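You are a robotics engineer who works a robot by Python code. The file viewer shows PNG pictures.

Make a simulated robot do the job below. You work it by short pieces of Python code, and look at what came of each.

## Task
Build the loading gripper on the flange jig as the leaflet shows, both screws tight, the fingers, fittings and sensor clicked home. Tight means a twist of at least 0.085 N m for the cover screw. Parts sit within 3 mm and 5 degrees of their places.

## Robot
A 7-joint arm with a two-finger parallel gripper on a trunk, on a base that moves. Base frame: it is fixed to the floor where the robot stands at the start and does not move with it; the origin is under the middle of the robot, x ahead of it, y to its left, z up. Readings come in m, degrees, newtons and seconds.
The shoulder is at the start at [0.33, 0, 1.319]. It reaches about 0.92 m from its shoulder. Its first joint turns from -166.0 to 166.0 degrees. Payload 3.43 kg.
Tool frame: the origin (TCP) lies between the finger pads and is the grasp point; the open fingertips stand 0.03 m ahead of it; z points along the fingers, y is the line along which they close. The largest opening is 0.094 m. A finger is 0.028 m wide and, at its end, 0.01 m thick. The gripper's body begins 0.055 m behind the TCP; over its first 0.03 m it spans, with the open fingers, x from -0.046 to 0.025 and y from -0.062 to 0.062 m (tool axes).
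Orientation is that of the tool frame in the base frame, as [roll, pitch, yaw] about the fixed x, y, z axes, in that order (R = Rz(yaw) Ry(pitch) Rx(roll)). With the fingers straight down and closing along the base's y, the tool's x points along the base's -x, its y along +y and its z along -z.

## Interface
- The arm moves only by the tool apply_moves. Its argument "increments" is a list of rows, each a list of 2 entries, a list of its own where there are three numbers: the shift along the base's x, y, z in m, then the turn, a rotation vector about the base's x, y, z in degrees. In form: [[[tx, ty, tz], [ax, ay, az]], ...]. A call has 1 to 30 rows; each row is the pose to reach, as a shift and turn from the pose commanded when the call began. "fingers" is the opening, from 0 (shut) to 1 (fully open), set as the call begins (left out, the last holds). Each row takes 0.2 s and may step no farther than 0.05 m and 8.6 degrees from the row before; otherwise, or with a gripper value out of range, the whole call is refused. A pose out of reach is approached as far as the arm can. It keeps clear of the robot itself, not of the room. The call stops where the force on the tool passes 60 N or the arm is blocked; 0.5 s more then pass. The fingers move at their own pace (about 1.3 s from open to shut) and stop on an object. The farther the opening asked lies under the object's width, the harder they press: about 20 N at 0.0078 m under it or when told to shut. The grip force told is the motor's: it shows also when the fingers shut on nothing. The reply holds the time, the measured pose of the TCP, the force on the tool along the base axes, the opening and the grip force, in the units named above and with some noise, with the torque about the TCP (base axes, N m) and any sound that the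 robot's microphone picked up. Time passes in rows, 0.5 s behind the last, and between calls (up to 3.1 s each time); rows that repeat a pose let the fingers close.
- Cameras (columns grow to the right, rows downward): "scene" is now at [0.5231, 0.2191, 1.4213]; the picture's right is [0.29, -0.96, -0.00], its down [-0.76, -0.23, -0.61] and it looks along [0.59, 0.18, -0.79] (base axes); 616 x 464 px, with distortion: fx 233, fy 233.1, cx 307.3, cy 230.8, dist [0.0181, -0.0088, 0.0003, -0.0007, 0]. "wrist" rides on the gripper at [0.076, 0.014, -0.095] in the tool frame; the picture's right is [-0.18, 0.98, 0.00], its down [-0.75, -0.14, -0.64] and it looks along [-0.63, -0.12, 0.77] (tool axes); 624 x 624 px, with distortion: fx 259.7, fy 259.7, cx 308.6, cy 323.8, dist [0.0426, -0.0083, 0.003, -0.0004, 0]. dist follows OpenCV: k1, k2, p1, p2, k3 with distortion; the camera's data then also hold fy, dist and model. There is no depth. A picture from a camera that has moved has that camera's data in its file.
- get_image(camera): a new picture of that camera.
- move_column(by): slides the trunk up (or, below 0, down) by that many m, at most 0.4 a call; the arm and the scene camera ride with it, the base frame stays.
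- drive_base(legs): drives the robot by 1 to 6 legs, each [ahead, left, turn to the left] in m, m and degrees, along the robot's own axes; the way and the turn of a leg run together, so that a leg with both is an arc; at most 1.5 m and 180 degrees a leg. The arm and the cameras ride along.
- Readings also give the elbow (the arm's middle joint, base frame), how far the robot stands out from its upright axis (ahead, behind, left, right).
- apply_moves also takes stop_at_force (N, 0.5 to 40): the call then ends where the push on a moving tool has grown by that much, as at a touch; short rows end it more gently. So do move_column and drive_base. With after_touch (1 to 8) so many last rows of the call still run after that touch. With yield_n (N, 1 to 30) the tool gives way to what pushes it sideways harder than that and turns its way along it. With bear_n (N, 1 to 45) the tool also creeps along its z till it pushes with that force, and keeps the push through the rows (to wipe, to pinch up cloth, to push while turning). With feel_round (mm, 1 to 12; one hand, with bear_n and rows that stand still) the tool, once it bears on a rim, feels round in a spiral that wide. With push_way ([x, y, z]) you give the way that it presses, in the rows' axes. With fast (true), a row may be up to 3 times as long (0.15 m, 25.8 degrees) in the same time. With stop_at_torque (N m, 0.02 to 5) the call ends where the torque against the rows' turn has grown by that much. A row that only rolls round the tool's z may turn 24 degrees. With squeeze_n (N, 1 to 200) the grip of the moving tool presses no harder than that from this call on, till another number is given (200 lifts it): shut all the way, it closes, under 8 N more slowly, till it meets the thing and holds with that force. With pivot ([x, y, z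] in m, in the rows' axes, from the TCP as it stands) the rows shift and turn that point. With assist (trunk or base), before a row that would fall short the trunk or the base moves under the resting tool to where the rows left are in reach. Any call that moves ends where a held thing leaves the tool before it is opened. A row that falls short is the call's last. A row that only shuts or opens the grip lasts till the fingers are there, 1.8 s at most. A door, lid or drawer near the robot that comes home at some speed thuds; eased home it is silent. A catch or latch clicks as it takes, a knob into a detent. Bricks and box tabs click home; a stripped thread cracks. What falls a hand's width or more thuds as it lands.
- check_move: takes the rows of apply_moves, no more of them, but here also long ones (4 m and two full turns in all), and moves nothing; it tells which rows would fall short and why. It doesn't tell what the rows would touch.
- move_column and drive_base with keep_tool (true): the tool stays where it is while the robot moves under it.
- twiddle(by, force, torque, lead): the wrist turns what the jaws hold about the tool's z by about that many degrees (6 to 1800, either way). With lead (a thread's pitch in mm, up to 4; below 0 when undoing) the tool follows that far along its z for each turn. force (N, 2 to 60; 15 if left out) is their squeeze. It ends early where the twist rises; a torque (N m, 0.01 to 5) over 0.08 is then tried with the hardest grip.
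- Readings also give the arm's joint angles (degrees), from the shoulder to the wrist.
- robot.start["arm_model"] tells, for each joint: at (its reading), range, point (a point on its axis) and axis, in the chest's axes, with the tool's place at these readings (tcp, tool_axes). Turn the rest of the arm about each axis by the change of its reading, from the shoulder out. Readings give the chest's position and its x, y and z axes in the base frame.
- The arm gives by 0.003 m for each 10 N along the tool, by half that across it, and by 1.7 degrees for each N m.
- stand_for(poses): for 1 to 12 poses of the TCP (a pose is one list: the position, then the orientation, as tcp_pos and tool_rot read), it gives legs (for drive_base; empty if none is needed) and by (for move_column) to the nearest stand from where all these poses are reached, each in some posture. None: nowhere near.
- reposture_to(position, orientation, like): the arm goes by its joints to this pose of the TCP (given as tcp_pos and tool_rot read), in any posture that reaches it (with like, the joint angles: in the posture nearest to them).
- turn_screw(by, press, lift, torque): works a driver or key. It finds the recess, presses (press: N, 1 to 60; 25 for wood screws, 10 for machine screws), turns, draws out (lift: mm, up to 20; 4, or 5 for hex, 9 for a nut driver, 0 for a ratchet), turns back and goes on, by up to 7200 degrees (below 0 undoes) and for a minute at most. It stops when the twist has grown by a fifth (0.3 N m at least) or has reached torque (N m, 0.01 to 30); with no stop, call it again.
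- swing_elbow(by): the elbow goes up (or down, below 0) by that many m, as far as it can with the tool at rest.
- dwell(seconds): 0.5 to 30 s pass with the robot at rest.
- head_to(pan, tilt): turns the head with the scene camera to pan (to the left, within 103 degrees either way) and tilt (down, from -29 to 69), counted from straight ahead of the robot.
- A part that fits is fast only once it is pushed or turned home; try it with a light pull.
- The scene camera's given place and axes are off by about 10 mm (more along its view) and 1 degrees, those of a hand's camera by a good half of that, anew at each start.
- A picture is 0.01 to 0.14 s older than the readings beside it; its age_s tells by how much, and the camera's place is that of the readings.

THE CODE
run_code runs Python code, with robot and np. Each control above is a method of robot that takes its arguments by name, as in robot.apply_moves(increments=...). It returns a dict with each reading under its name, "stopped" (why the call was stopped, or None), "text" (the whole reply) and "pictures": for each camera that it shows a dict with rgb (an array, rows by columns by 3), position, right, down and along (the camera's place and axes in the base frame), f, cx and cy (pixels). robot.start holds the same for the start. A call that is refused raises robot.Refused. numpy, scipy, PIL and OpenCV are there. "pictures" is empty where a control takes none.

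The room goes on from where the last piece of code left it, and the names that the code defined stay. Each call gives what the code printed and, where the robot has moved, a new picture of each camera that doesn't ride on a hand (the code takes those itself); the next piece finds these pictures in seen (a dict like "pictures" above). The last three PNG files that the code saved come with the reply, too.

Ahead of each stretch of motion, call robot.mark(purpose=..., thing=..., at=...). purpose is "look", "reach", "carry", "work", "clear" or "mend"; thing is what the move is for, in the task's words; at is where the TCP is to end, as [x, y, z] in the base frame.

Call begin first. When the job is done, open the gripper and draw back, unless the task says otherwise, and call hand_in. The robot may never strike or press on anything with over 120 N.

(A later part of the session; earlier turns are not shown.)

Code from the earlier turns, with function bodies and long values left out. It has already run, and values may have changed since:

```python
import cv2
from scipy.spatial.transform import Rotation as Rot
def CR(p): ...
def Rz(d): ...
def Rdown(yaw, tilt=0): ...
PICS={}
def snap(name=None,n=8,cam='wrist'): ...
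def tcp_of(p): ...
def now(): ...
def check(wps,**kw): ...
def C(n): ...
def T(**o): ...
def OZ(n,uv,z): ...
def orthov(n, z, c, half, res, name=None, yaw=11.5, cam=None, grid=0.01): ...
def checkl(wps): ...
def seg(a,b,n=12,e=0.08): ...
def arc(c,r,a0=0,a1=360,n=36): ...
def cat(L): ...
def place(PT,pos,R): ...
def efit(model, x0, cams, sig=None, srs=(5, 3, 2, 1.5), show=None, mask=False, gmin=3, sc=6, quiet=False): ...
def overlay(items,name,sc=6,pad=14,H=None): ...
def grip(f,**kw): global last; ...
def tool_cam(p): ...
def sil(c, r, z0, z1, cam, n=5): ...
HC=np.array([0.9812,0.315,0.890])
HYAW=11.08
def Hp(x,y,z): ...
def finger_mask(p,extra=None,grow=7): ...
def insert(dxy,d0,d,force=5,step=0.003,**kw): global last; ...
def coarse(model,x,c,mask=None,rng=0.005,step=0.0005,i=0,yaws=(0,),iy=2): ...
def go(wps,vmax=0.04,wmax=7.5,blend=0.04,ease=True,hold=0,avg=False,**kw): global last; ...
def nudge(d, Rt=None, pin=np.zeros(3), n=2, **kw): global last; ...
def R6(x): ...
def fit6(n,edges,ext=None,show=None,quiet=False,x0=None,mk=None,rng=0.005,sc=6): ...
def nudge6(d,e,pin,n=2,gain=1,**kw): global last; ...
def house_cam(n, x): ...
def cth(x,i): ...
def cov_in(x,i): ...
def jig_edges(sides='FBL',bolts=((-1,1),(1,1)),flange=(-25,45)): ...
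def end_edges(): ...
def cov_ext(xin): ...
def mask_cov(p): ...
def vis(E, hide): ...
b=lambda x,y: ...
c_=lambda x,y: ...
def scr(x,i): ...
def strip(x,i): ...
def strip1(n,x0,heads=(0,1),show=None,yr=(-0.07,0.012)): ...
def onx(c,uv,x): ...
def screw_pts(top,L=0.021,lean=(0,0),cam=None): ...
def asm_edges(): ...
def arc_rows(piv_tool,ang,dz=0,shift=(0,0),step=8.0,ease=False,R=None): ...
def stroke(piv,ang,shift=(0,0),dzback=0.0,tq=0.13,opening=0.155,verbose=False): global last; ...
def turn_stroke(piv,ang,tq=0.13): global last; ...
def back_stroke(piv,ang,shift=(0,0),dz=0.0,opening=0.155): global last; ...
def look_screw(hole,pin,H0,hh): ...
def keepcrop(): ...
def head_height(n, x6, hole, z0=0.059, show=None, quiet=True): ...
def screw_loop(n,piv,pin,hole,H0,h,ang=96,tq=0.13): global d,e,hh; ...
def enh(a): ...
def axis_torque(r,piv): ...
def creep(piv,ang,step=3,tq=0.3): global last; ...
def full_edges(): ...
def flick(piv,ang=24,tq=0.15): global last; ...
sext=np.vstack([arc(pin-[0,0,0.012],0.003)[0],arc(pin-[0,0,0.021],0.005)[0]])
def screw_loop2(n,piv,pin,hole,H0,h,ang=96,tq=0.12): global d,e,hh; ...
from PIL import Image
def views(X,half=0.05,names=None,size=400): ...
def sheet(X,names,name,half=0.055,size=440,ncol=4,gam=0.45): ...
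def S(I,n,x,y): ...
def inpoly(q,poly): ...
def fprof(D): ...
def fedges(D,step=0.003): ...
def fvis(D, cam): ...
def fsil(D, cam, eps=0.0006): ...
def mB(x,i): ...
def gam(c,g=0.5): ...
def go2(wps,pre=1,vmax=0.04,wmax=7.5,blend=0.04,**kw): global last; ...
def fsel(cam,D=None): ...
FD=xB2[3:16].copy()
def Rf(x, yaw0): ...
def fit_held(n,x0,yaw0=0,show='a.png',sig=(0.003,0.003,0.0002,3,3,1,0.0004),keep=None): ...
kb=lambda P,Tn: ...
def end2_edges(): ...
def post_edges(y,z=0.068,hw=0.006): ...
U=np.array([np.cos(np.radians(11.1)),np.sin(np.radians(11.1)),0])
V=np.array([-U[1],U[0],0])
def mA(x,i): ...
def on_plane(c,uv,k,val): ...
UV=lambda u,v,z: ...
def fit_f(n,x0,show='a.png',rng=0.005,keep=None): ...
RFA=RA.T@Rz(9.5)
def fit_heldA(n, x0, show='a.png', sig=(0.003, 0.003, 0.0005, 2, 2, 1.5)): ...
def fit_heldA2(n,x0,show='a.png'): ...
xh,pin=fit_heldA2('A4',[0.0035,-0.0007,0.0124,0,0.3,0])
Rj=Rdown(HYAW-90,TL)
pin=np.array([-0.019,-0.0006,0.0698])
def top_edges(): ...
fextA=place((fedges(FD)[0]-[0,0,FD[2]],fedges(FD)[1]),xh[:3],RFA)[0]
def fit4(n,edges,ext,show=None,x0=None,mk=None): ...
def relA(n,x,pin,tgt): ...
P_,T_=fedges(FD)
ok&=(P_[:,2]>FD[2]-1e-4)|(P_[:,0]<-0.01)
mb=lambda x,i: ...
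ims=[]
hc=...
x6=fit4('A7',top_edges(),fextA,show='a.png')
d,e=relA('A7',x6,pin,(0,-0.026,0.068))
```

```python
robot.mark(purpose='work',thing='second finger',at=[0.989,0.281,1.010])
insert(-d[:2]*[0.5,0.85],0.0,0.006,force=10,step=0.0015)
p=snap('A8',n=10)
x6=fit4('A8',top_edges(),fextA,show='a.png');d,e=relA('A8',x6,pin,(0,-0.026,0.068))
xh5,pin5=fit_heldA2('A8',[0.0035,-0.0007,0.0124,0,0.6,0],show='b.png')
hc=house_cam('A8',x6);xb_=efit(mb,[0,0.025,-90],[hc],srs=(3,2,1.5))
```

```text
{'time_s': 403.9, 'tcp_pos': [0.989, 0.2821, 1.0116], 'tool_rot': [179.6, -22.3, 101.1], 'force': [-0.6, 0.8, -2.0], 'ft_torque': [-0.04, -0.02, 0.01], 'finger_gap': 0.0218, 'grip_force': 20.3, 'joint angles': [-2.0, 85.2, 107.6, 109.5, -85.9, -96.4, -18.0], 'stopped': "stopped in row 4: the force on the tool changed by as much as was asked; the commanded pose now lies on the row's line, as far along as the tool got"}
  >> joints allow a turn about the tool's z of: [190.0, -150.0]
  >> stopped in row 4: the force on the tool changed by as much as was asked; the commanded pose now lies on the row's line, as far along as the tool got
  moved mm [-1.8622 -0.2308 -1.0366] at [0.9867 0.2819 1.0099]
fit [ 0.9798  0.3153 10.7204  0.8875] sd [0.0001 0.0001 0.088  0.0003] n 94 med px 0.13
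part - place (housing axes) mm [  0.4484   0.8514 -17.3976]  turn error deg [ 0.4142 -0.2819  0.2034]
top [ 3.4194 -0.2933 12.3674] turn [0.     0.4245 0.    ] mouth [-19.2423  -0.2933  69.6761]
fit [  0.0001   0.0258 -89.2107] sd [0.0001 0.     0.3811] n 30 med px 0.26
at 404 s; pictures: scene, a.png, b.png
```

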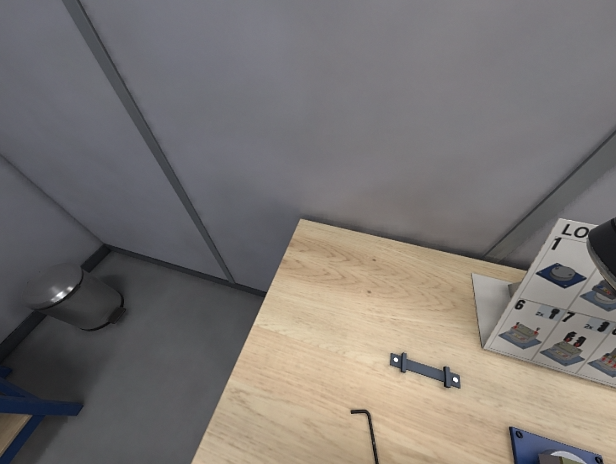

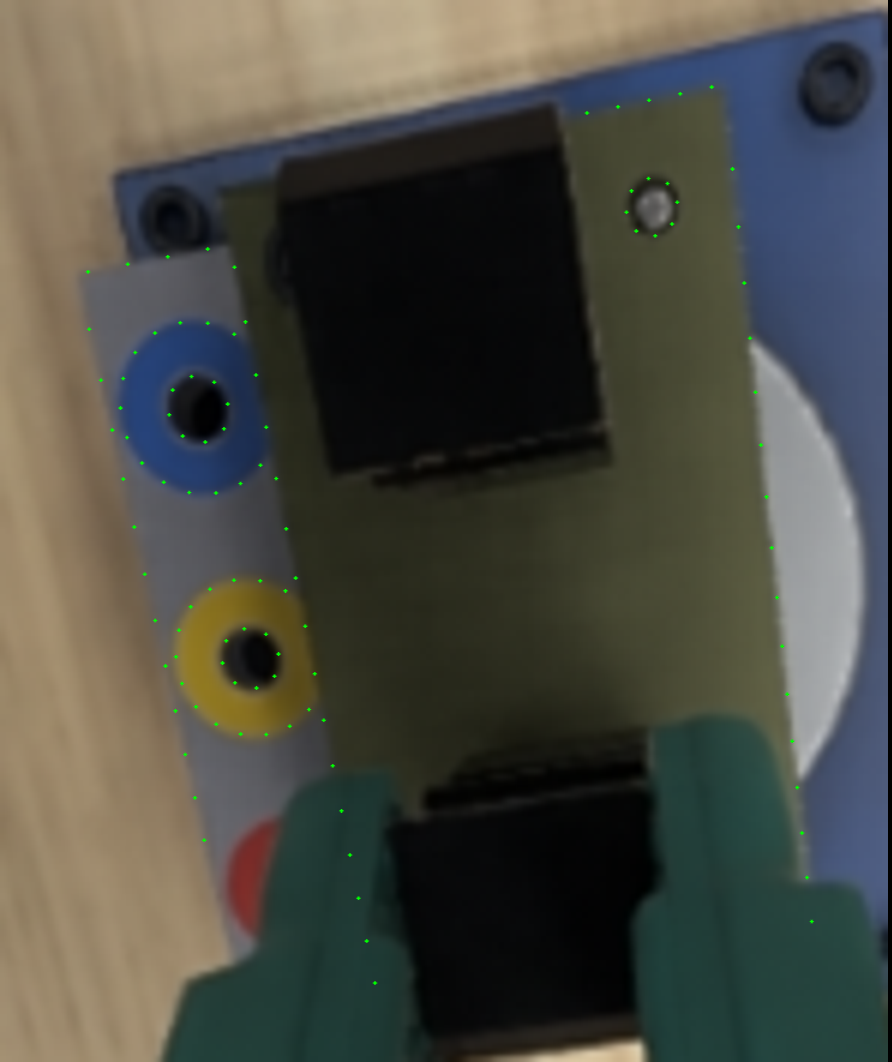

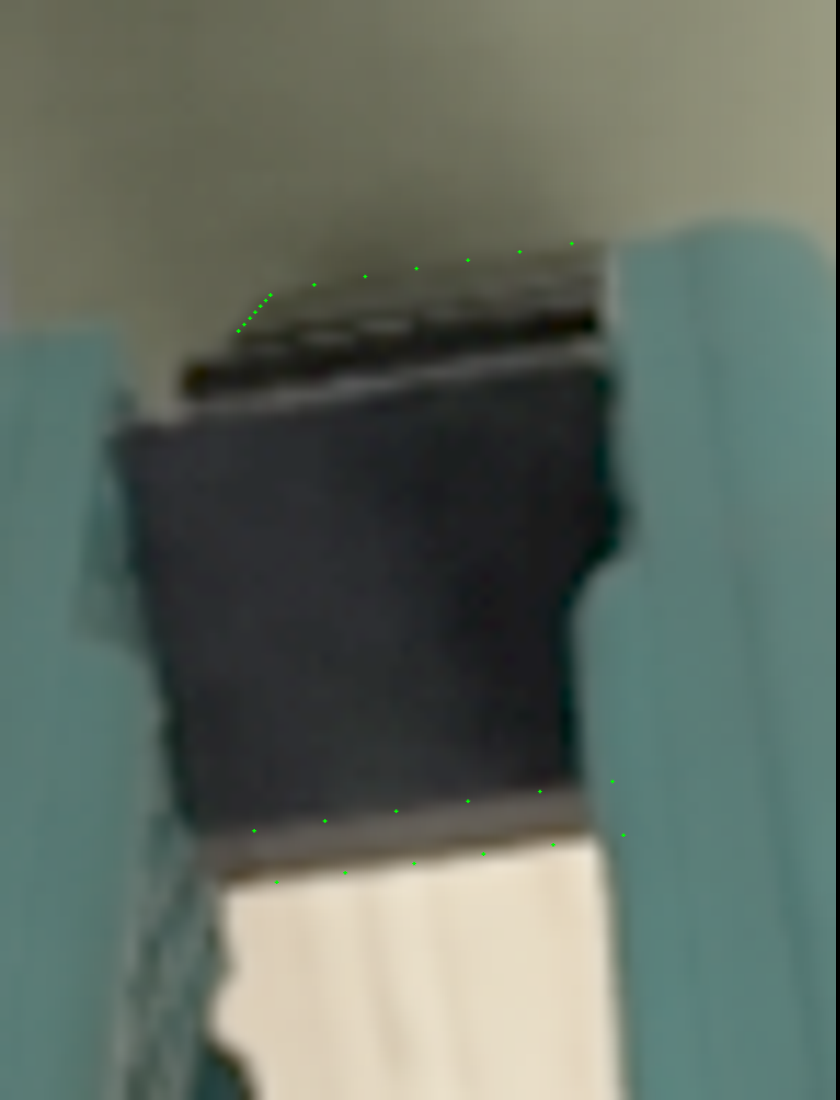

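```python
XF=[1.104,0.001,0.885]
for o in views(XF): print(o)
IF=sheet(XF,['W1','U1','V1','U4'],'a.png',half=0.06,size=800,ncol=2,gam=0.7)
```

```text
('W1', array([173., 203.]), 0.468, -60, 61)
('S0', array([431., 215.]), 0.805, -21, 41)
('J1', array([ 37., 361.]), 0.438, -59, 28)
('H1', array([ 53., 524.]), 0.946, -93, 11)
('Q1', array([ 19., 520.]), 0.867, -82, 11)
('U1', array([ 96., 268.]), 0.21, -44, 44)
('U2', array([ 78., 292.]), 0.194, -43, 39)
('U3', array([ 78., 292.]), 0.194, -43, 39)
('U4', array([ 81., 290.]), 0.195, -43, 39)
('U5', array([103., 275.]), 0.289, -43, 43)
('V1', array([157., 268.]), 0.183, -40, 50)
at 404 s; pictures: a.png
```

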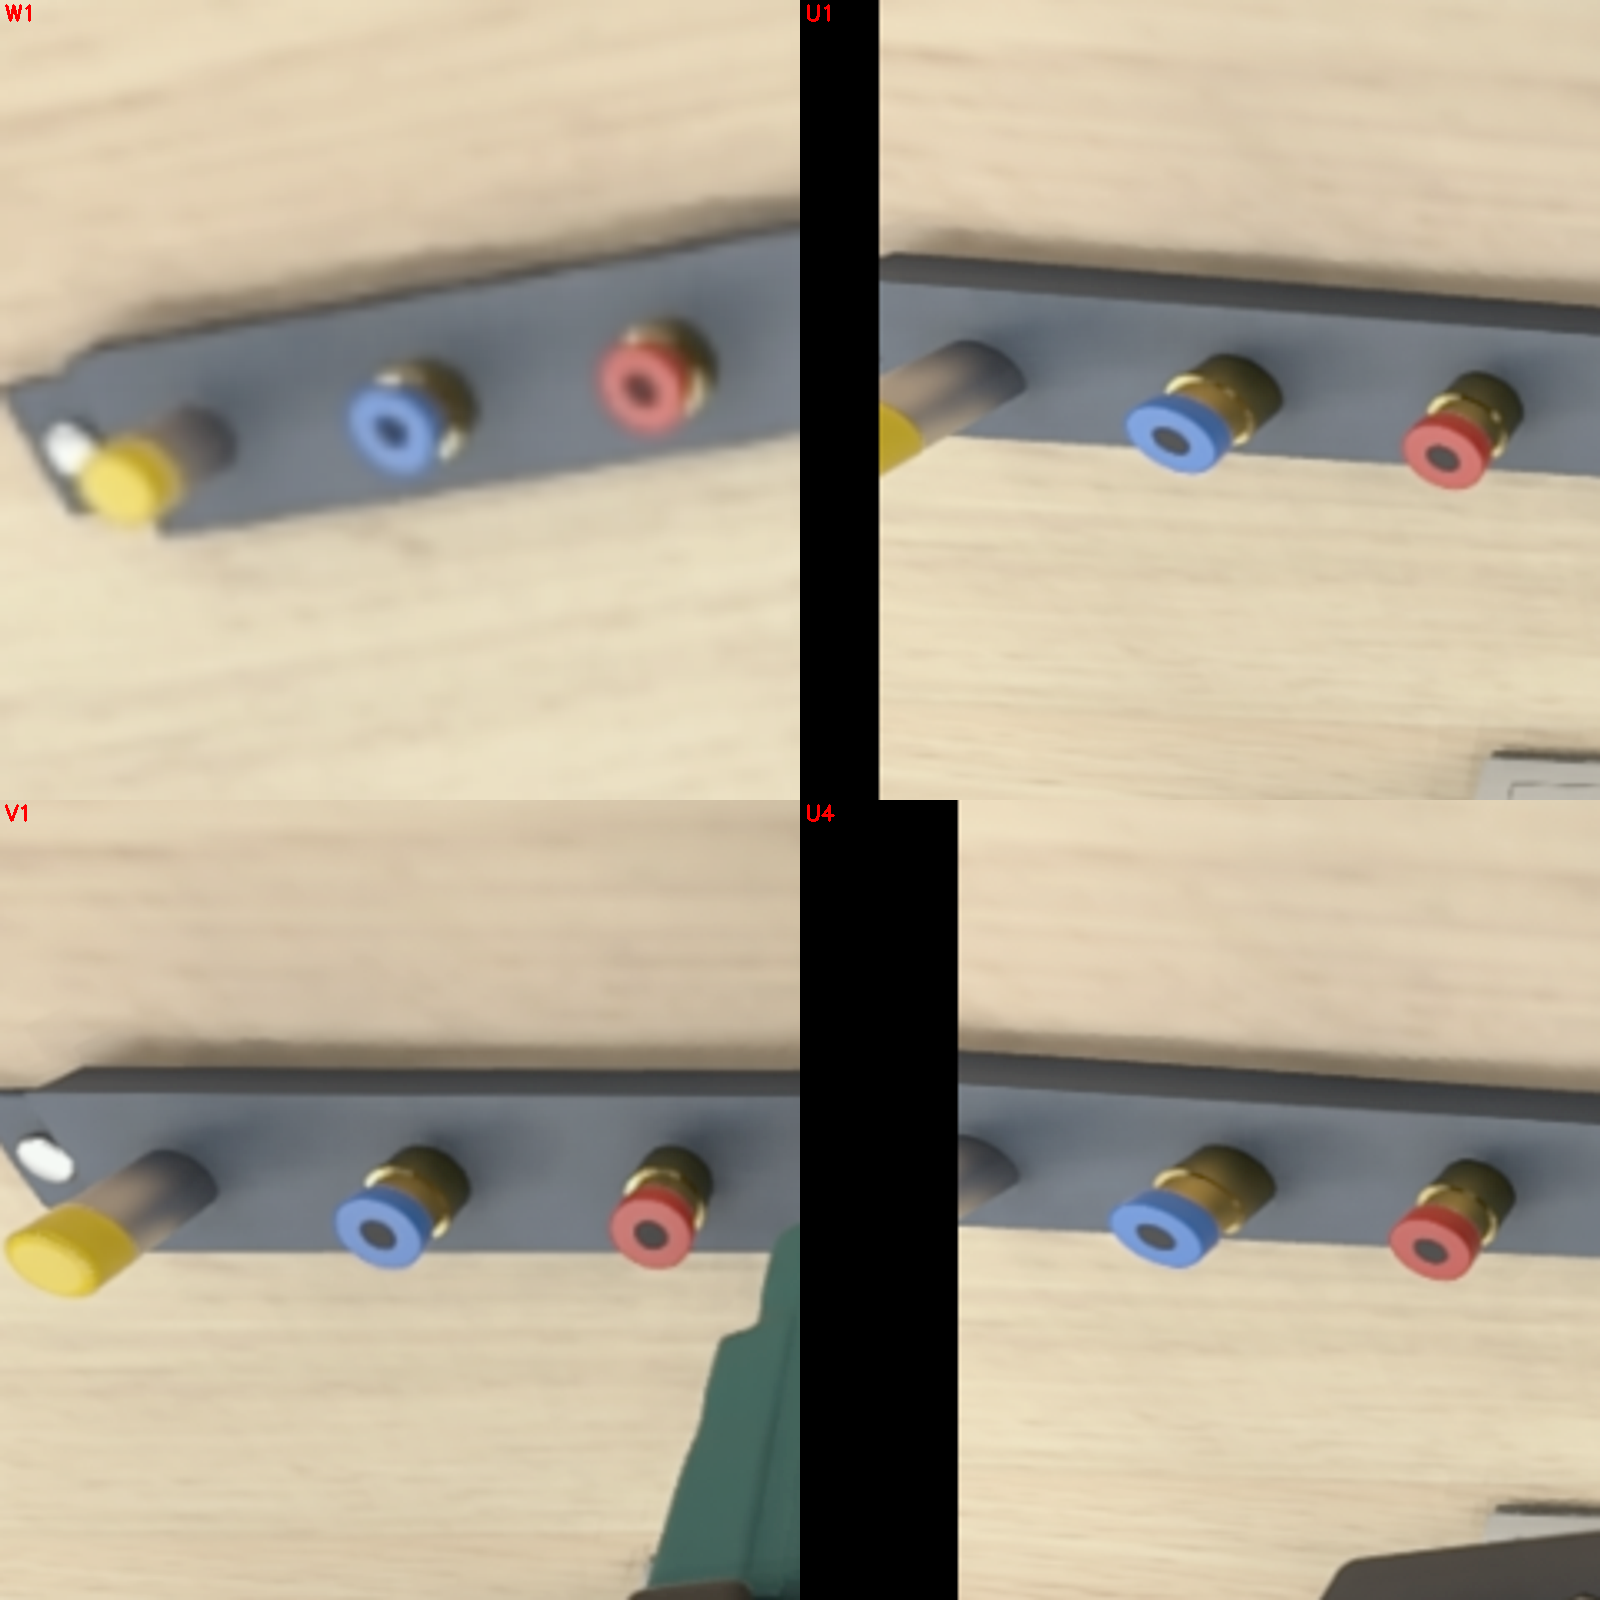

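```python
def narc(c,r,cam,half=70,n=10,far=False):
    a=np.degrees(np.arctan2(cam[1]-c[1],cam[0]-c[0]))+(180 if far else 0);return arc(c,r,a-half,a+half,n)
def fit_edges(cx,cy,z0,D,cam):
    rb,hb,rc,ht,hc_,ri=D
    return cat([narc((cx,cy,z0),rb,cam,75,12),*sil((cx,cy),rb,z0+0.001,z0+0.007,cam,3),arc((cx,cy,z0+ht),rc,n=20),arc((cx,cy,z0+ht),ri,n=10),narc((cx,cy,z0+hc_),rc,cam,60,8)])
def sen_edges(cx,cy,z0,D,cam):
    rb,rc,ht,hc_=D
    return cat([narc((cx,cy,z0),rb,cam,75,12),*sil((cx,cy),rb,z0+0.001,z0+0.023,cam,7),narc((cx,cy,z0+ht),rc-0.0005,cam,80,12,far=True),narc((cx,cy,z0+hc_),rc,cam,70,10),*sil((cx,cy),rc,z0+hc_,z0+ht-0.001,cam,3)])
ns=['V1','U1','U4','W1'];cs=[C(n) for n in ns]
for nm,z in(('V1',0.874),):
    print([np.round(OZ(nm,S(IF,nm,*q),z),4) for q in[(668,1182),(418,1186),(170,1186)]])
print(T(V1=S(IF,'V1',651,1235),U1=S(IF,'U1',1442,458),W1=S(IF,'W1',642,390),U4=S(IF,'U4',1430,1250)),T(V1=S(IF,'V1',377,1235),U1=S(IF,'U1',1171,440),W1=S(IF,'W1',392,432),U4=S(IF,'U4',1155,1237)),T(V1=S(IF,'V1',50,1265),W1=S(IF,'W1',122,488)))
```

```text
[array([1.0964, 0.0446, 0.874 ]), array([ 1.1064, -0.0015,  0.874 ]), array([ 1.1154, -0.0462,  0.874 ])]
(array([1.0958, 0.0465, 0.8953]), np.float64(1.9)) (array([1.1044, 0.0016, 0.8958]), np.float64(2.5)) (array([ 1.1129, -0.0427,  0.9057]), np.float64(1.3))
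at 404 s; pictures: none, as the robot has not moved
```

```python
ns=['V1','U1','U4'];cs=[C(n) for n in ns]
def mF(x,i):
    o=x[16+3*i:19+3*i];cam=cs[i]['position']-o
    L=[fit_edges(x[0],x[1],0.874,x[6:12],cam),fit_edges(x[2],x[3],0.874,x[6:12],cam)]
    if i<1: L.append(sen_edges(x[4],x[5],0.874,x[12:16],cam))
    P,Tn=cat(L);return P+o,Tn
x0=np.r_[1.0962,0.045,1.1055,-0.0012,1.115,-0.0462,0.0075,0.01,0.007,0.021,0.017,0.0025,0.006,0.0063,0.033,0.024,np.zeros(9)]
x0[19:]=[-0.0005,0.001,0,-0.0005,0.001,0]
xF=efit(mF,x0,cs,sig=[1]*6+[0.003]*10+[0.0001]*3+[0.002]*6,srs=(4,3,2,1.5),quiet=True);print(xF[:6],xF[6:16]*1e3,xF[16:]*1e3)
overlay([(gam(cs[0],0.7),mF(xF,0)[0])],'a.png',8);overlay([(gam(cs[1],0.7),mF(xF,1)[0])],'b.png',8)
```

```text
[ 1.0958  0.0463  1.1047  0.0012  1.1134 -0.0438] [ 6.7948 10.      6.6581 20.8975 15.9602  2.7299  5.9032  5.9904 31.5801 22.3143] [-0.0022  0.0024 -0.0035  0.6292  1.0774  0.487  -0.5636 -0.274   1.1045]
at 404 s; pictures: a.png, b.png
```

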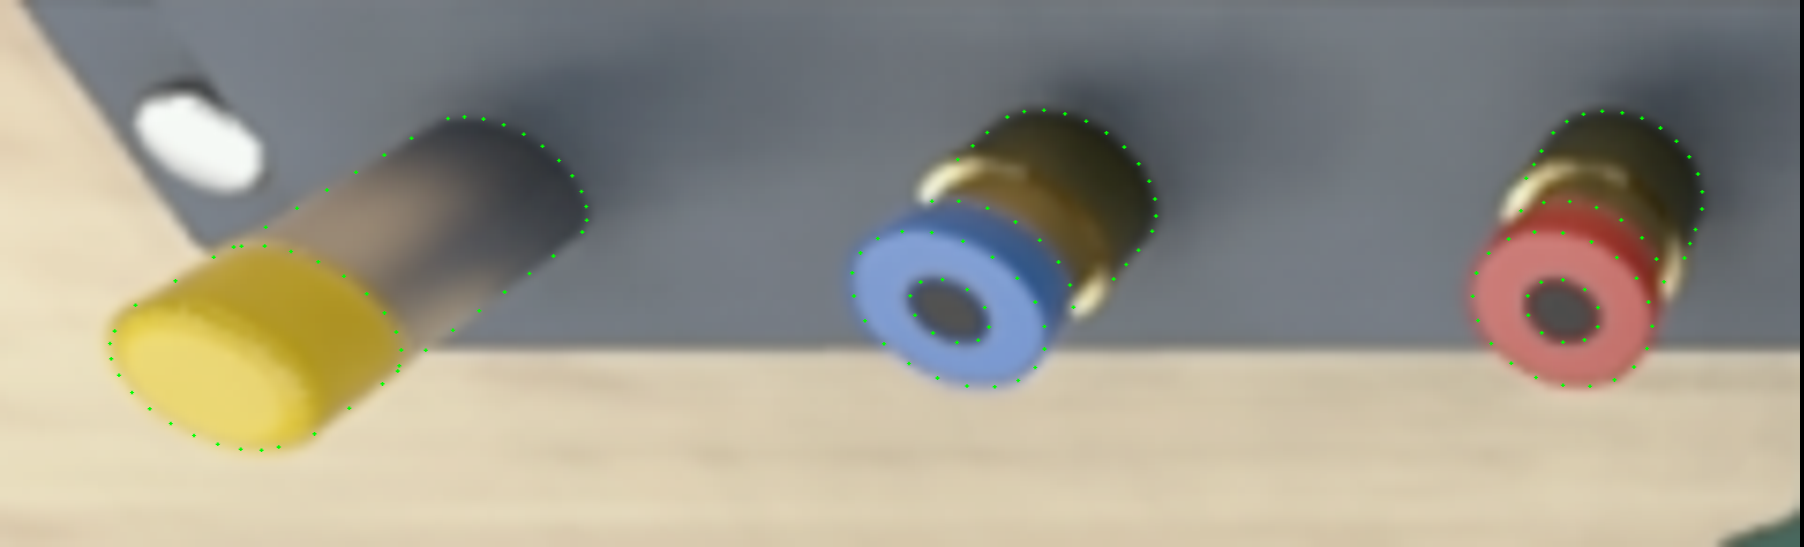

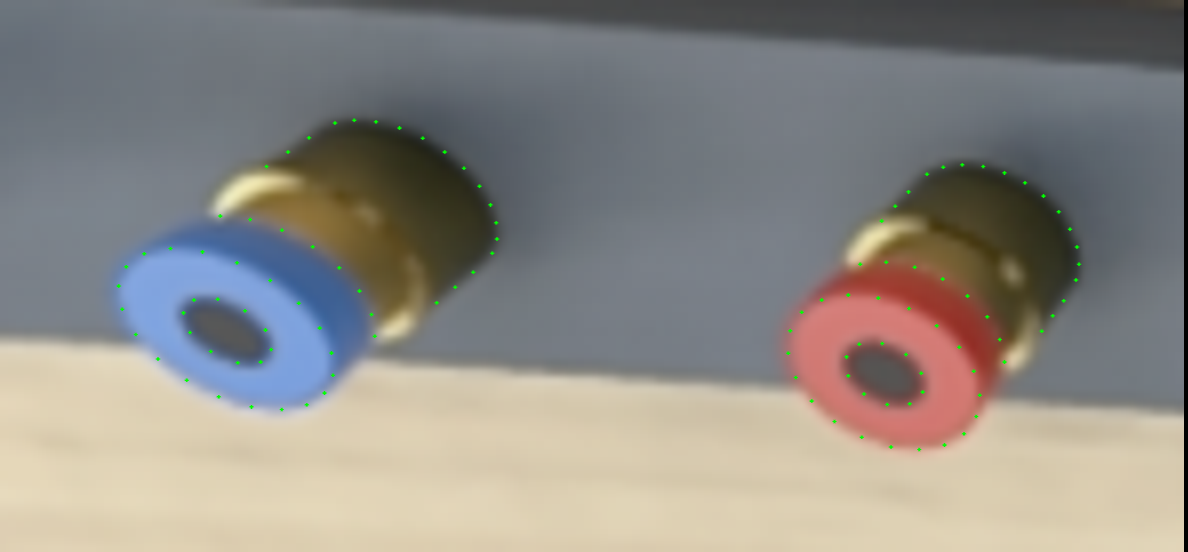

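```python
DF=np.array([0.0069,0.011,0.0067,0.021,0.0165,0.0027]);DS=np.array([0.006,0.006,0.032,0.0225])
RF=Rdown(HYAW,10);UPT=RF.T@[0,0,1.];print(UPT)
BASE=np.array([-0.006,-0.0008,0.030])-UPT*0.006   # the fitting's shoulder in the tool frame
XR=np.array([1.0958,0.0463,0.874]);XBl=np.array([1.1047,0.0012,0.874]);XS=np.array([1.1134,-0.0438,0.874])
GR=XR-RF@BASE;print(BASE,GR)
P,R=now()
wps=[(P+[0,-0.004,0.036],R),(np.array([1.03,0.18,1.035]),Rdown(-40,-8)),(GR+[-0.008,0.025,0.055],Rdown(5,8)),(GR+[0,0,0.025],RF)]
check(wps)
checkl(wps+[(GR,RF),(GR+[0,0,0.06],RF),(Hp(-0.042,-0.032,0.06)-RF@BASE,RF),(Hp(-0.042,-0.032,0.022)-RF@BASE,RF),(Hp(-0.042,0.032,0.07)-RF@BASE,RF),(Hp(-0.042,0.032,0.022)-RF@BASE,RF),(XS-RF@BASE,RF)])
for nm,q in(('body corner',[-0.046,0,-0.055]),('pad back tip',[-0.014,0,0.03]),('pad front tip',[0.014,0,0.03])):
    print(nm,(Rz(-HYAW)@(RF@(np.array(q)-BASE))+[-0.042,0,0.022])*1e3)
```

```text
[-0.1736  0.     -0.9848]
[-0.005  -0.0008  0.0359] [1.0847 0.0449 0.9085]
16 every row is in reach
every row is in reach
body corner [-17.3678   0.8    118.6546]
pad back tip [-34.1215   0.8     29.3892]
pad front tip [-61.6962   0.8     24.527 ]
at 404 s; pictures: scene
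```

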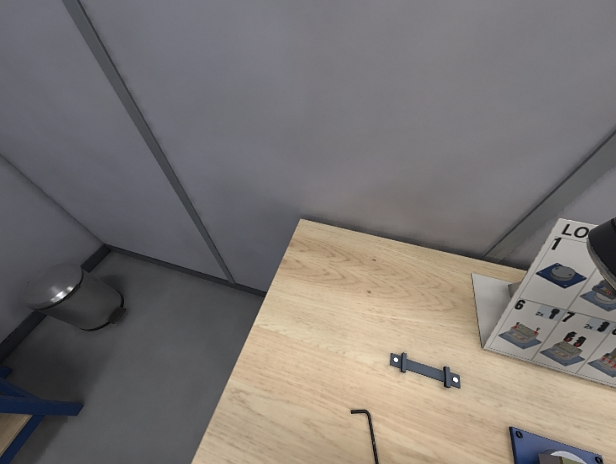

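```python
wps[0]=(P+[0.001,-0.004,0.04],R)
robot.mark(purpose='reach',thing='red fitting',at=GR.tolist())
go2(wps,vmax=0.04,blend=0.03,fingers=0.34)
def fit_p(n,X0,kind='F',show='a.png',rng=0.005,z0=None):
    c=C(n);mk=finger_mask(PICS[n],grow=4);cam=c['position']
    m=(lambda x,i: fit_edges(x[0],x[1],x[3],DF,cam)) if kind=='F' else (lambda x,i: sen_edges(x[0],x[1],x[3],DS,cam))
    def mm(x,i):
        L=[m(x,i)];o=np.array([x[0],x[1],x[3]])+Rz(11.2)@[x[2],0,0]
        for sx,z in((-0.016,0),(0.016,0),(-0.016,-0.014)): L.append(seg(o+Rz(11.2)@[sx,-0.03,z],o+Rz(11.2)@[sx,0.04,z],14))
        return cat(L)
    x=coarse(mm,[X0[0],X0[1],0,0.874],c,mk,rng=rng);x=efit(mm,x,[c],srs=(3,2,1.5),mask=mk,sig=[1,1,0.0005,0.001],show=show,sc=8)
    P,R=tcp_of(PICS[n]);q=R.T@(np.array([x[0],x[1],x[3]])-P);print('shoulder in tool mm',q*1e3);return np.array([x[0],x[1],x[3]]),q,P,R
p=snap('F1',n=10);X,q,P,R=fit_p('F1',XR);print('to go',R@(q-BASE)*1e3)
```

```text
{'time_s': 408.2, 'tcp_pos': [1.0872, 0.0445, 0.9328], 'tool_rot': [-180.0, 10.3, -169.0], 'force': [0.5, -0.3, -0.4], 'ft_torque': [0.06, 0.01, 0.01], 'finger_gap': 0.0322, 'grip_force': 0.0, 'joint angles': [23.4, 74.6, 97.6, 70.6, -67.2, -79.2, -97.4], 'stopped': None}
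  >> joints allow a turn about the tool's z of: [270.0, -120.0]
  at [1.0869 0.0447 0.9327] err mm [ 2.2094 -0.2664 -0.7736] rot err [ 0.1549 -0.2677 -0.0959]
fit [ 1.097   0.0463 -0.0002  0.8727] sd [0.0003 0.0001 0.0001 0.0003] n 95 med px 0.1
shoulder in tool mm [ 0.67   -0.4151 60.8848]
to go [ -1.1373   0.2172 -25.5789]
at 408 s; pictures: scene, a.png
```

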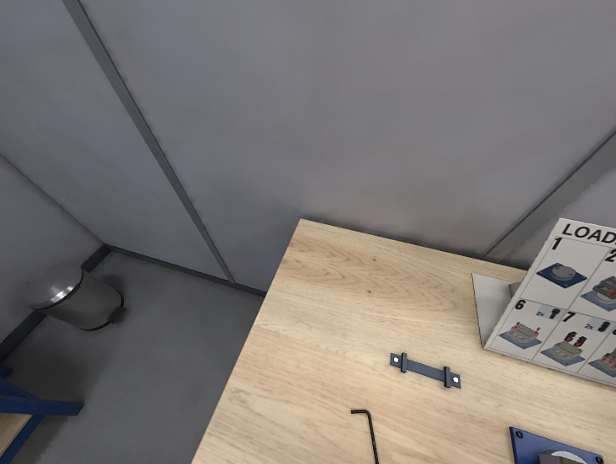

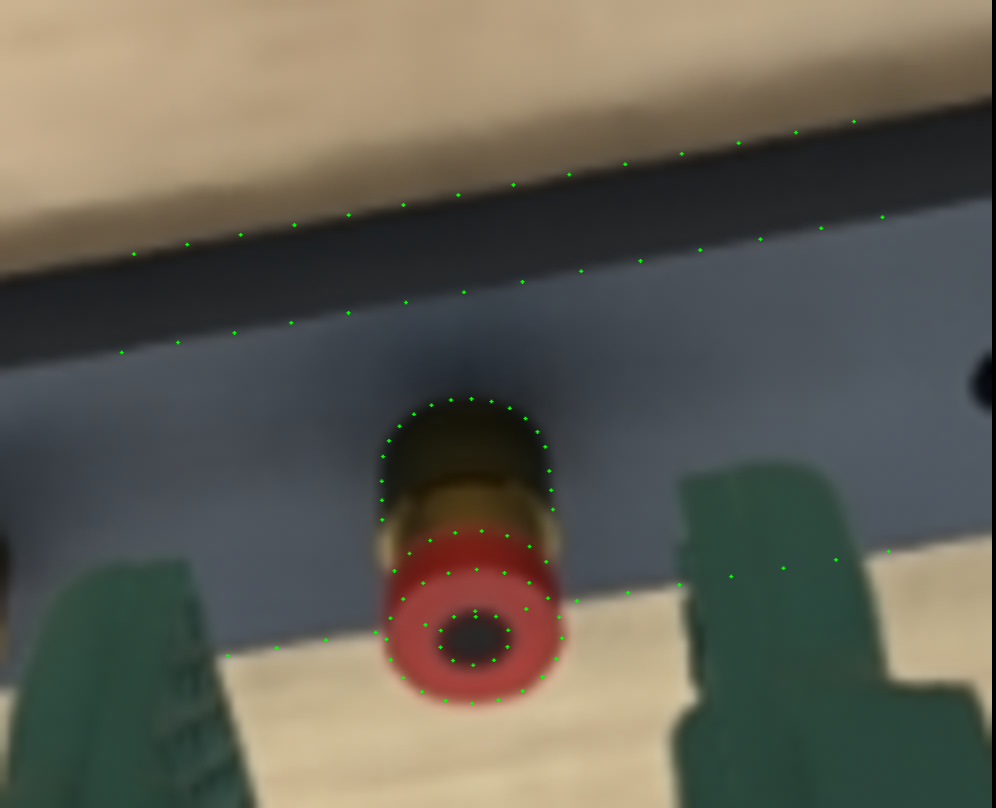

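```python
def togo(X,q,P,R,base,w=0.5):
    # slide the estimate along the line of sight towards the known strip height
    cam=P+R@np.array([0.076,0.014,-0.095]);v=X-cam;X2=X+v/v[2]*(0.874-X[2])*w;return X2-(P+R@base),X2
dv,_=togo(X,q,P,R,BASE,0.6);print(dv*1e3)
P0,R0=now();go([(P0+dv,R0)],vmax=0.012)
p=snap('F2',n=10);X,q,P,R=fit_p('F2',X);dv,_=togo(X,q,P,R,BASE,0.5);print('to go',dv*1e3)
```

```text
[ -1.7089   0.1865 -24.8009]
{'time_s': 409.4, 'tcp_pos': [1.0823, 0.0459, 0.9096], 'tool_rot': [-179.9, 10.3, -169.1], 'force': [-0.7, -1.0, 0.9], 'ft_torque': [-0.02, -0.03, -0.04], 'finger_gap': 0.0322, 'grip_force': 0.0, 'joint angles': [24.1, 72.9, 99.3, 69.3, -66.1, -76.8, -97.8], 'stopped': None}
  >> joints allow a turn about the tool's z of: [270.0, -110.0]
  at [1.0809 0.0446 0.909 ] err mm [-4.3647 -0.2341  1.0597] rot err [-0.0689 -0.1626 -0.0325]
fit [ 1.0966  0.0462 -0.      0.8736] sd [0.0003 0.0001 0.0001 0.0003] n 87 med px 0.11
shoulder in tool mm [-9.0251 -1.4764 37.6703]
to go [ 4.1684  0.1468 -0.7834]
at 409 s; pictures: scene, a.png
```

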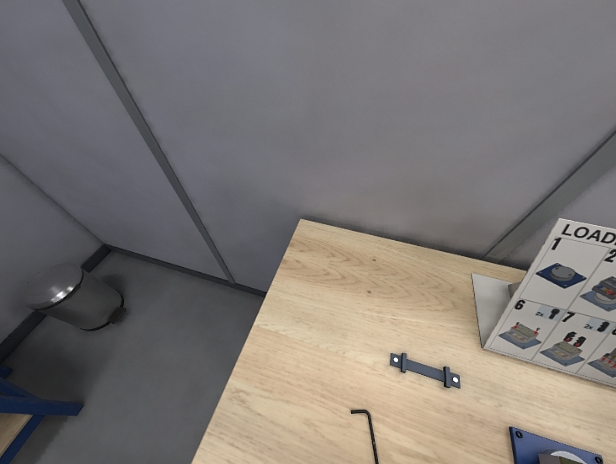

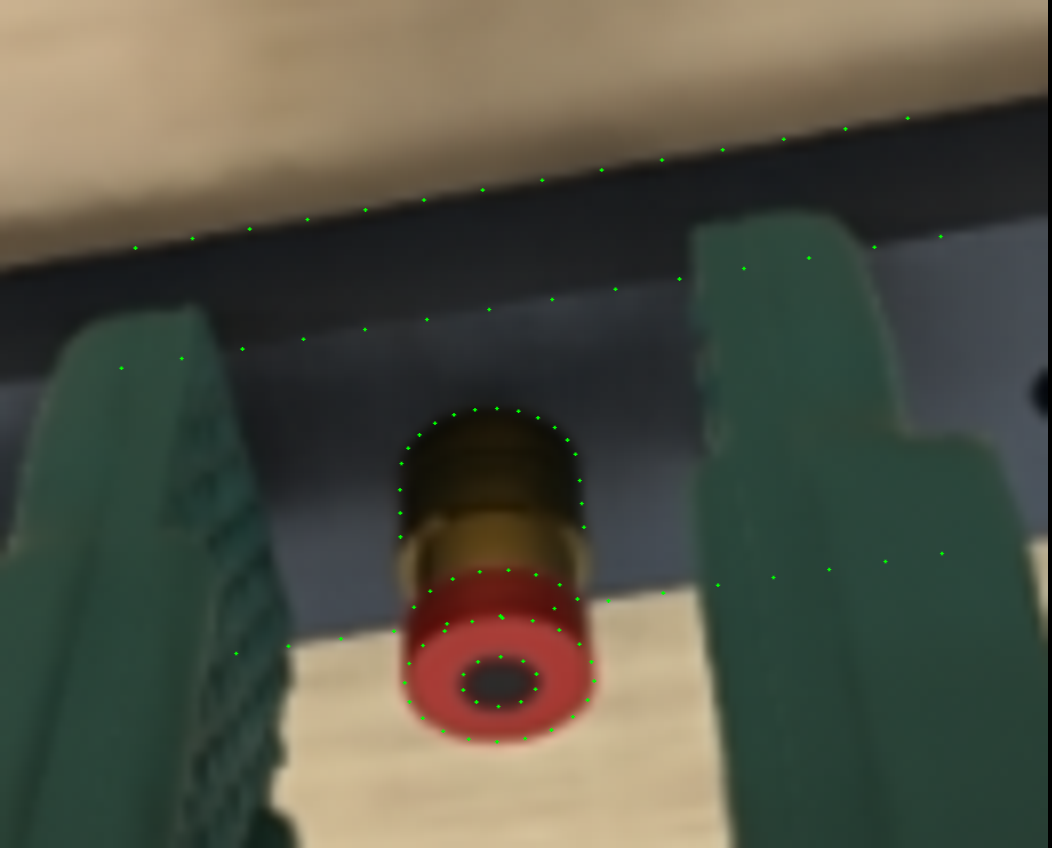

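```python
nudge(dv*[0.75,0.75,0.6],n=2,fingers=0.23)
p=snap('F3',n=10);X,q,P,R=fit_p('F3',X);dv,_=togo(X,q,P,R,BASE,0.5);print('to go',dv*1e3)
if abs((R.T@dv)[1])<0.0012 and np.linalg.norm(dv)<0.0025:
    grip(0.0);p=snap('F4',n=10);X,q,P,R=fit_p('F4',X,show='b.png')
```

```text
{'time_s': 410.4, 'tcp_pos': [1.0864, 0.0453, 0.9088], 'tool_rot': [-179.9, 10.3, -169.1], 'force': [0.4, 0.5, -0.5], 'ft_torque': [0.0, 0.02, -0.04], 'finger_gap': 0.022, 'grip_force': 0.0, 'joint angles': [24.2, 72.8, 99.0, 68.5, -66.2, -76.7, -97.0], 'stopped': None}
  >> joints allow a turn about the tool's z of: [270.0, -80.0]
fit [ 1.0974  0.0465 -0.0001  0.874 ] sd [0.0003 0.0001 0.0001 0.0003] n 79 med px 0.11
shoulder in tool mm [-5.1362 -0.5529 36.9055]
to go [ 0.3251  0.3112 -0.974 ]
{'time_s': 411.4, 'tcp_pos': [1.0859, 0.0442, 0.9099], 'tool_rot': [-179.9, 10.3, -169.1], 'force': [0.3, -1.0, -0.3], 'ft_torque': [0.0, -0.01, 0.01], 'finger_gap': 0.0129, 'grip_force': 19.5, 'joint angles': [24.2, 72.8, 99.0, 68.5, -66.2, -76.8, -97.0], 'stopped': None}
  >> mean force: [-0.05, -0.17, -0.19]
  >> joints allow a turn about the tool's z of: [270.0, -80.0]
fit [ 1.0978  0.0454 -0.0003  0.873 ] sd [0.0004 0.0001 0.0002 0.0004] n 65 med px 0.11
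shoulder in tool mm [-5.0345 -0.9552 37.6116]
at 411 s; pictures: scene, a.png, b.png
```

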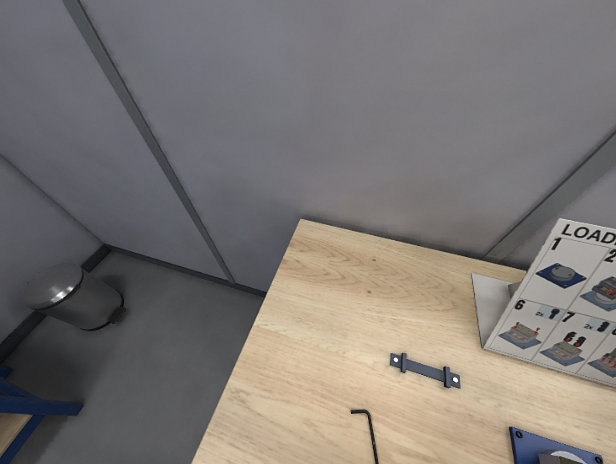

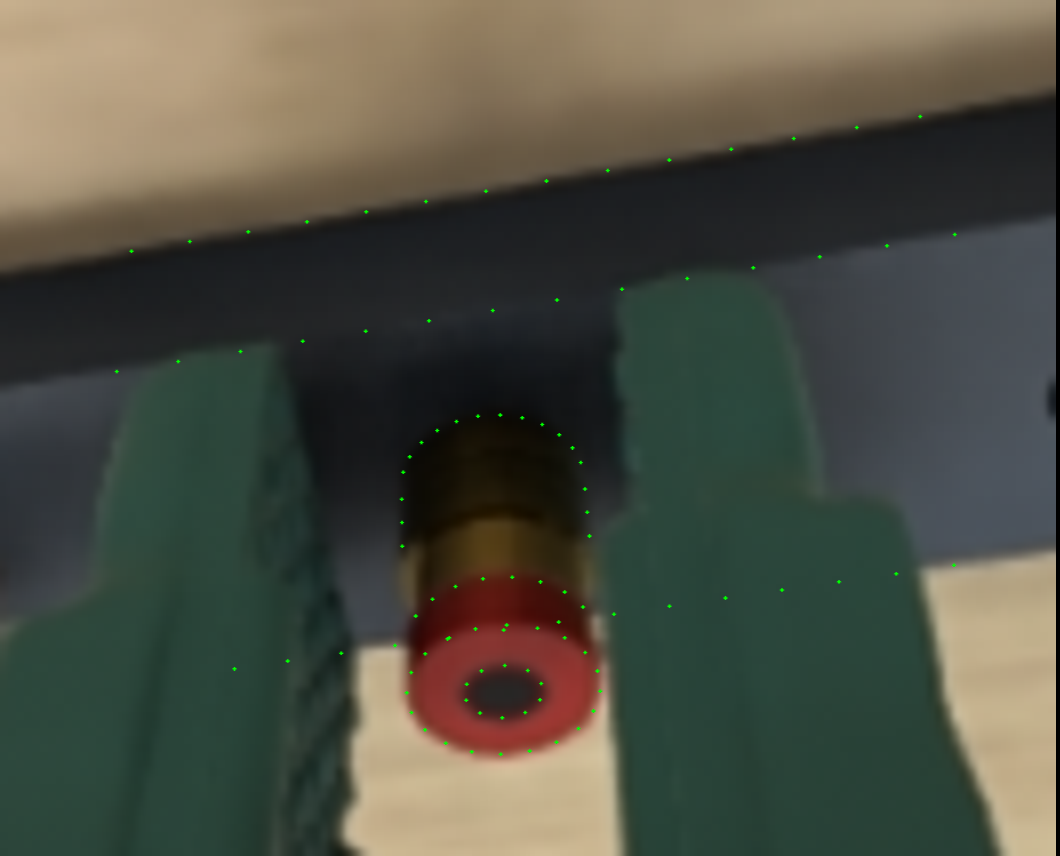

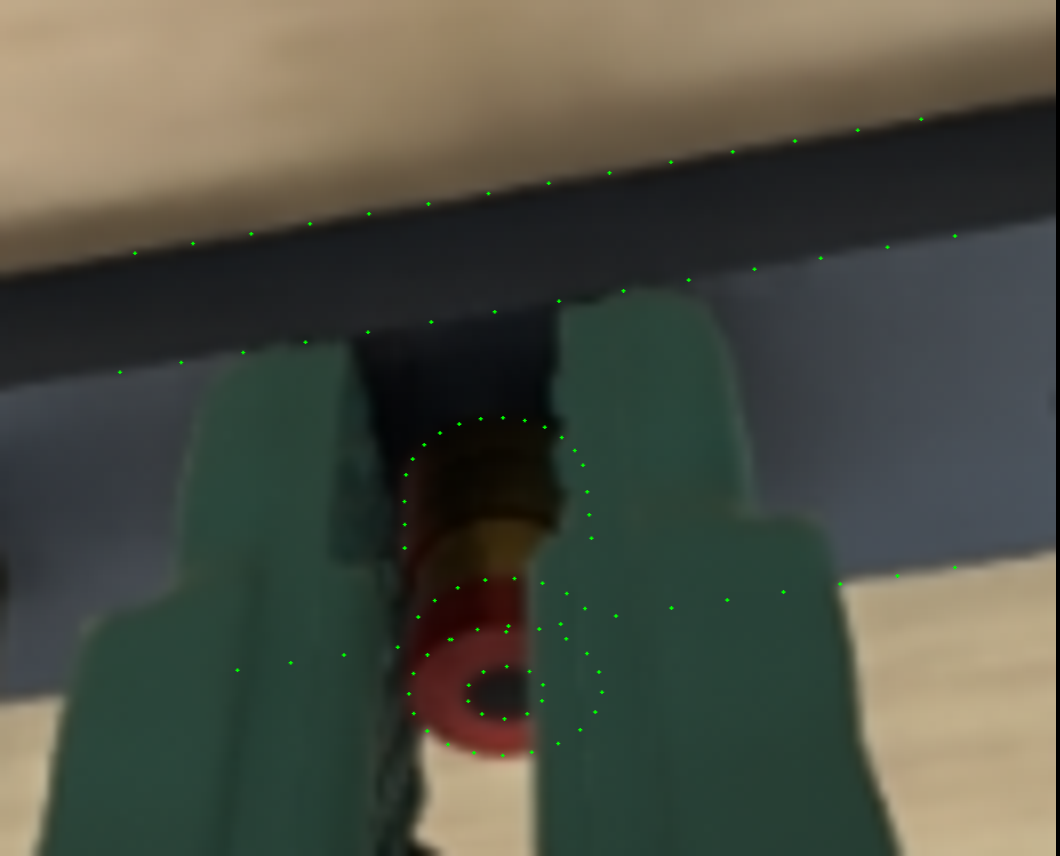

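```python
pin=np.array([-0.0051,-0.0008,0.0372]);port=(-0.042,-0.032)
def carry_to(port,pin,via_v=-0.04,hov=0.021):
    P,R=now();T1=Hp(*port,0.022+hov)-RF@pin
    wps=[(P+[0,0,0.036],R),(UV(0.985,via_v,0.972),RF),(T1-U*0.008-V*0.02+[0,0,0.008],RF),(T1,RF)]
    go(wps,vmax=0.035,blend=0.025,avg=True);return T1
robot.mark(purpose='carry',thing='red fitting',at=(Hp(*port,0.022)-RF@pin).tolist())
T1=carry_to(port,pin)
p=snap('F5',n=10)
Image.fromarray(gam(p,0.7)['rgb']).crop((170,130,490,450)).resize((1280,1280),Image.BICUBIC).save('a.png')
```

```text
{'time_s': 414.1, 'tcp_pos': [0.9355, 0.2726, 0.9676], 'tool_rot': [-179.7, 10.1, -168.9], 'force': [0.8, 0.1, -0.4], 'ft_torque': [0.0, 0.01, 0.0], 'finger_gap': 0.0129, 'grip_force': 19.6, 'joint angles': [-7.2, 79.4, 111.1, 129.8, -59.6, -86.7, -125.9], 'stopped': None}
  >> joints allow a turn about the tool's z of: [330.0, -70.0]
  at [0.9334 0.2729 0.9681] err mm [-1.2648 -1.1825 -0.6117] rot err [-0.3231 -0.0463 -0.219 ]
at 414 s; pictures: scene, a.png
```

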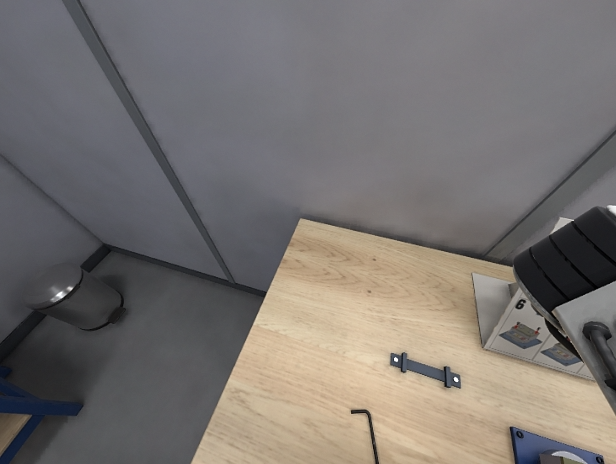

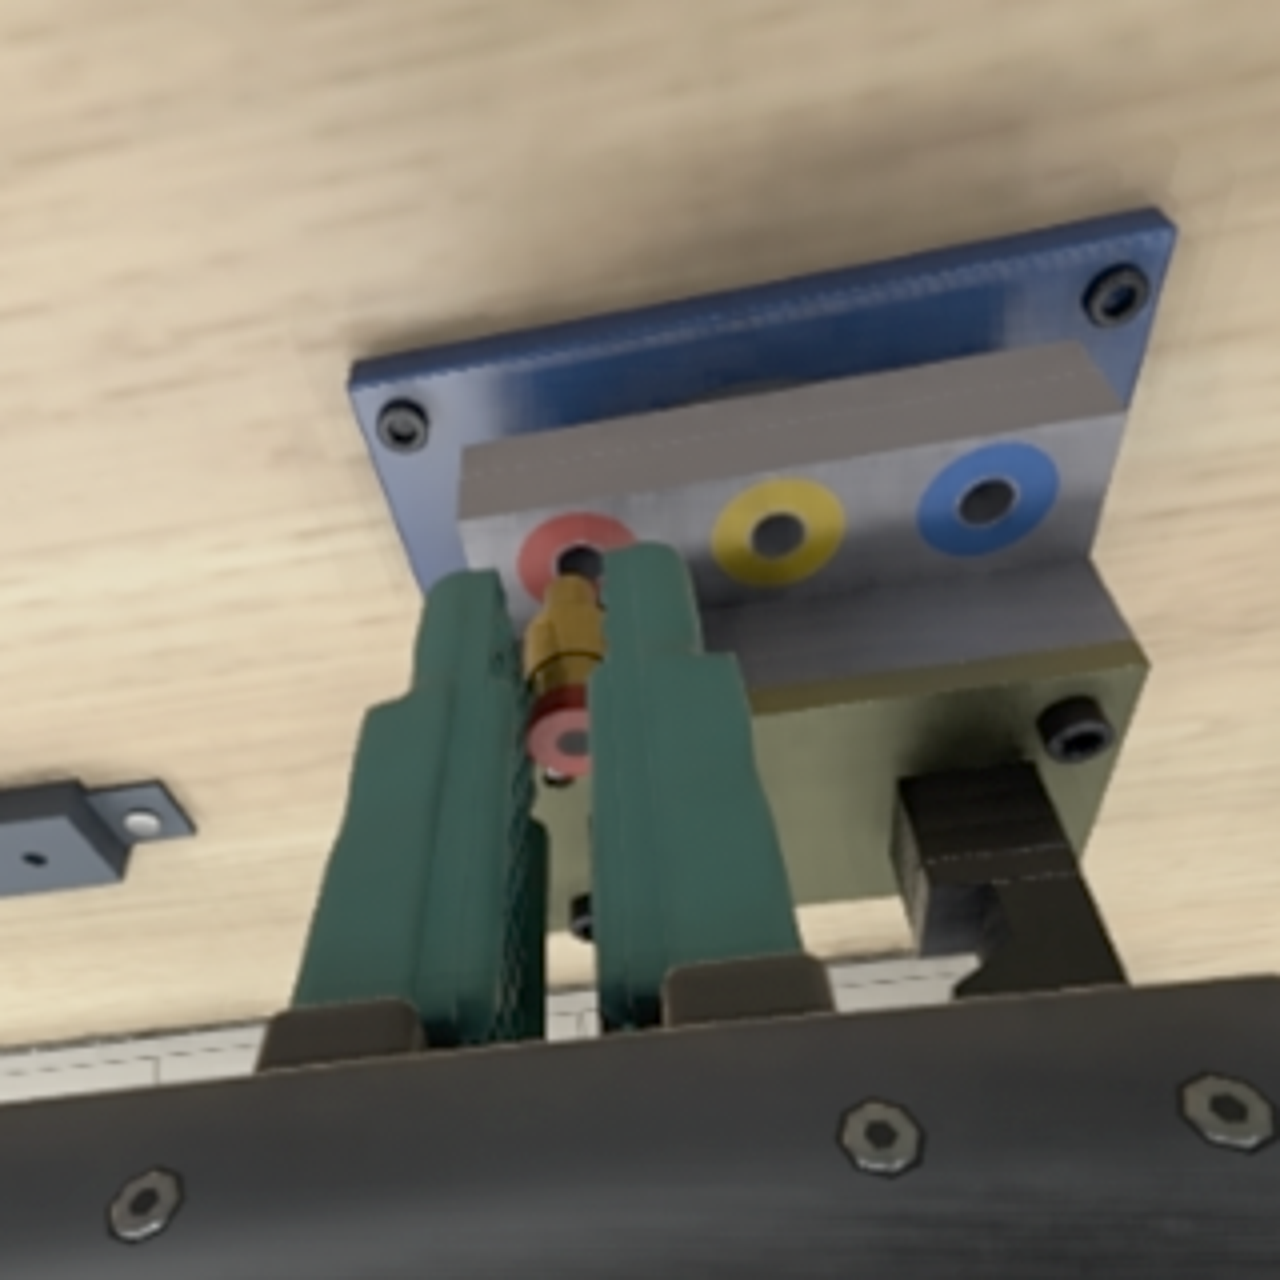

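```python
def front_edges(ports=(-.032,0,.032),full=(0,.032)):
    L=[seg((-.054,-.05,.022),(-.054,.05,.022),18),seg((-.054,-.05,0),(-.054,.05,0),18),seg((-.0281,-.05,.042),(-.0281,.05,.042),14)]
    for s in(-1,1): L+=[seg((-.054,s*.0501,.022),(-.0281,s*.0501,.022),6),seg((-.054,s*.0501,0),(-.054,s*.0501,.022),5),seg((-.0281,s*.0501,.022),(-.0281,s*.0501,.048),5),seg((-.0281,s*.0501,.048),(-.005,s*.0501,.048),5),arc((-.0491,s*.0629-.00025,-.0185),.0051,n=12),seg((-.058,s*.0721-.00025,-.0209),(-.02,s*.0721-.00025,-.0209),8)]
    L+=[arc((-.042,y,.022),.0104,n=16) for y in ports]+[arc((-.042,y,.022),.004,n=8) for y in ports]
    return cat(L)
def held_ext(pin,r=0.0075,top=0.022,stub=0.013): return np.vstack([(arc((0,0,z),rr,n=12)[0]@RF)+pin for z,rr in((top,r),(0,r),(-stub,0.0042))])
def relF(n,x,pin,tgt):
    P,R=tcp_of(PICS[n]);Rh=R6(x);q=Rh.T@(P+R@pin-np.array([x[0],x[1],x[3]]))-np.array(tgt);Rt=Rz(HYAW)@Rh.T@R
    e=Rot.from_matrix(Rt@RF.T).as_rotvec(degrees=True);print('part - place (housing axes) mm',q*1e3,' turn error deg',e);return Rz(HYAW)@q,e
ext=held_ext(pin)
x4=fit4('F5',front_edges(),ext,show='a.png');d,e=relF('F5',x4,pin,(*port,0.022))
x6=fit6('F5',front_edges(),ext);d6,e6=relF('F5',x6,pin,(*port,0.022))
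tc=tool_cam(PICS['F5']);camv=RF@(tc['position']-pin)
def held_pts(pin,kind='F',L=0.012,rs=0.0036):
    camv=RF@(tc['position']-pin);E=fit_edges(0,0,0,DF,camv) if kind=='F' else sen_edges(0,0,0,DS,camv)
    E=cat([E,narc((0,0,-L),rs-0.0007,camv,80,8),*sil((0,0),rs,-L+0.001,-0.003,camv,5)]);return E[0]@RF+pin
overlay([(gam(tool_cam(PICS[n]),0.6),held_pts(pin)) for n in('F4','F5')],'b.png',16,pad=10)
```

```text
fit [ 0.9814  0.3153 10.7967  0.8905] sd [0.0001 0.0001 0.0716 0.0001] n 166 med px 0.14
part - place (housing axes) mm [-1.5487 -1.6783 19.8984]  turn error deg [-0.323  -0.0471  0.0644]
fit [ 0.9811  0.3154 10.915   0.8898 -0.1932  0.8244] sd [0.0001 0.0001 0.0786 0.0001 0.0689 0.1429] n 169 med px 0.11
part - place (housing axes) mm [-2.0163 -1.7169 19.8853]  turn error deg [-0.1271 -0.8705 -0.0563]
at 414 s; pictures: a.png, b.png
```

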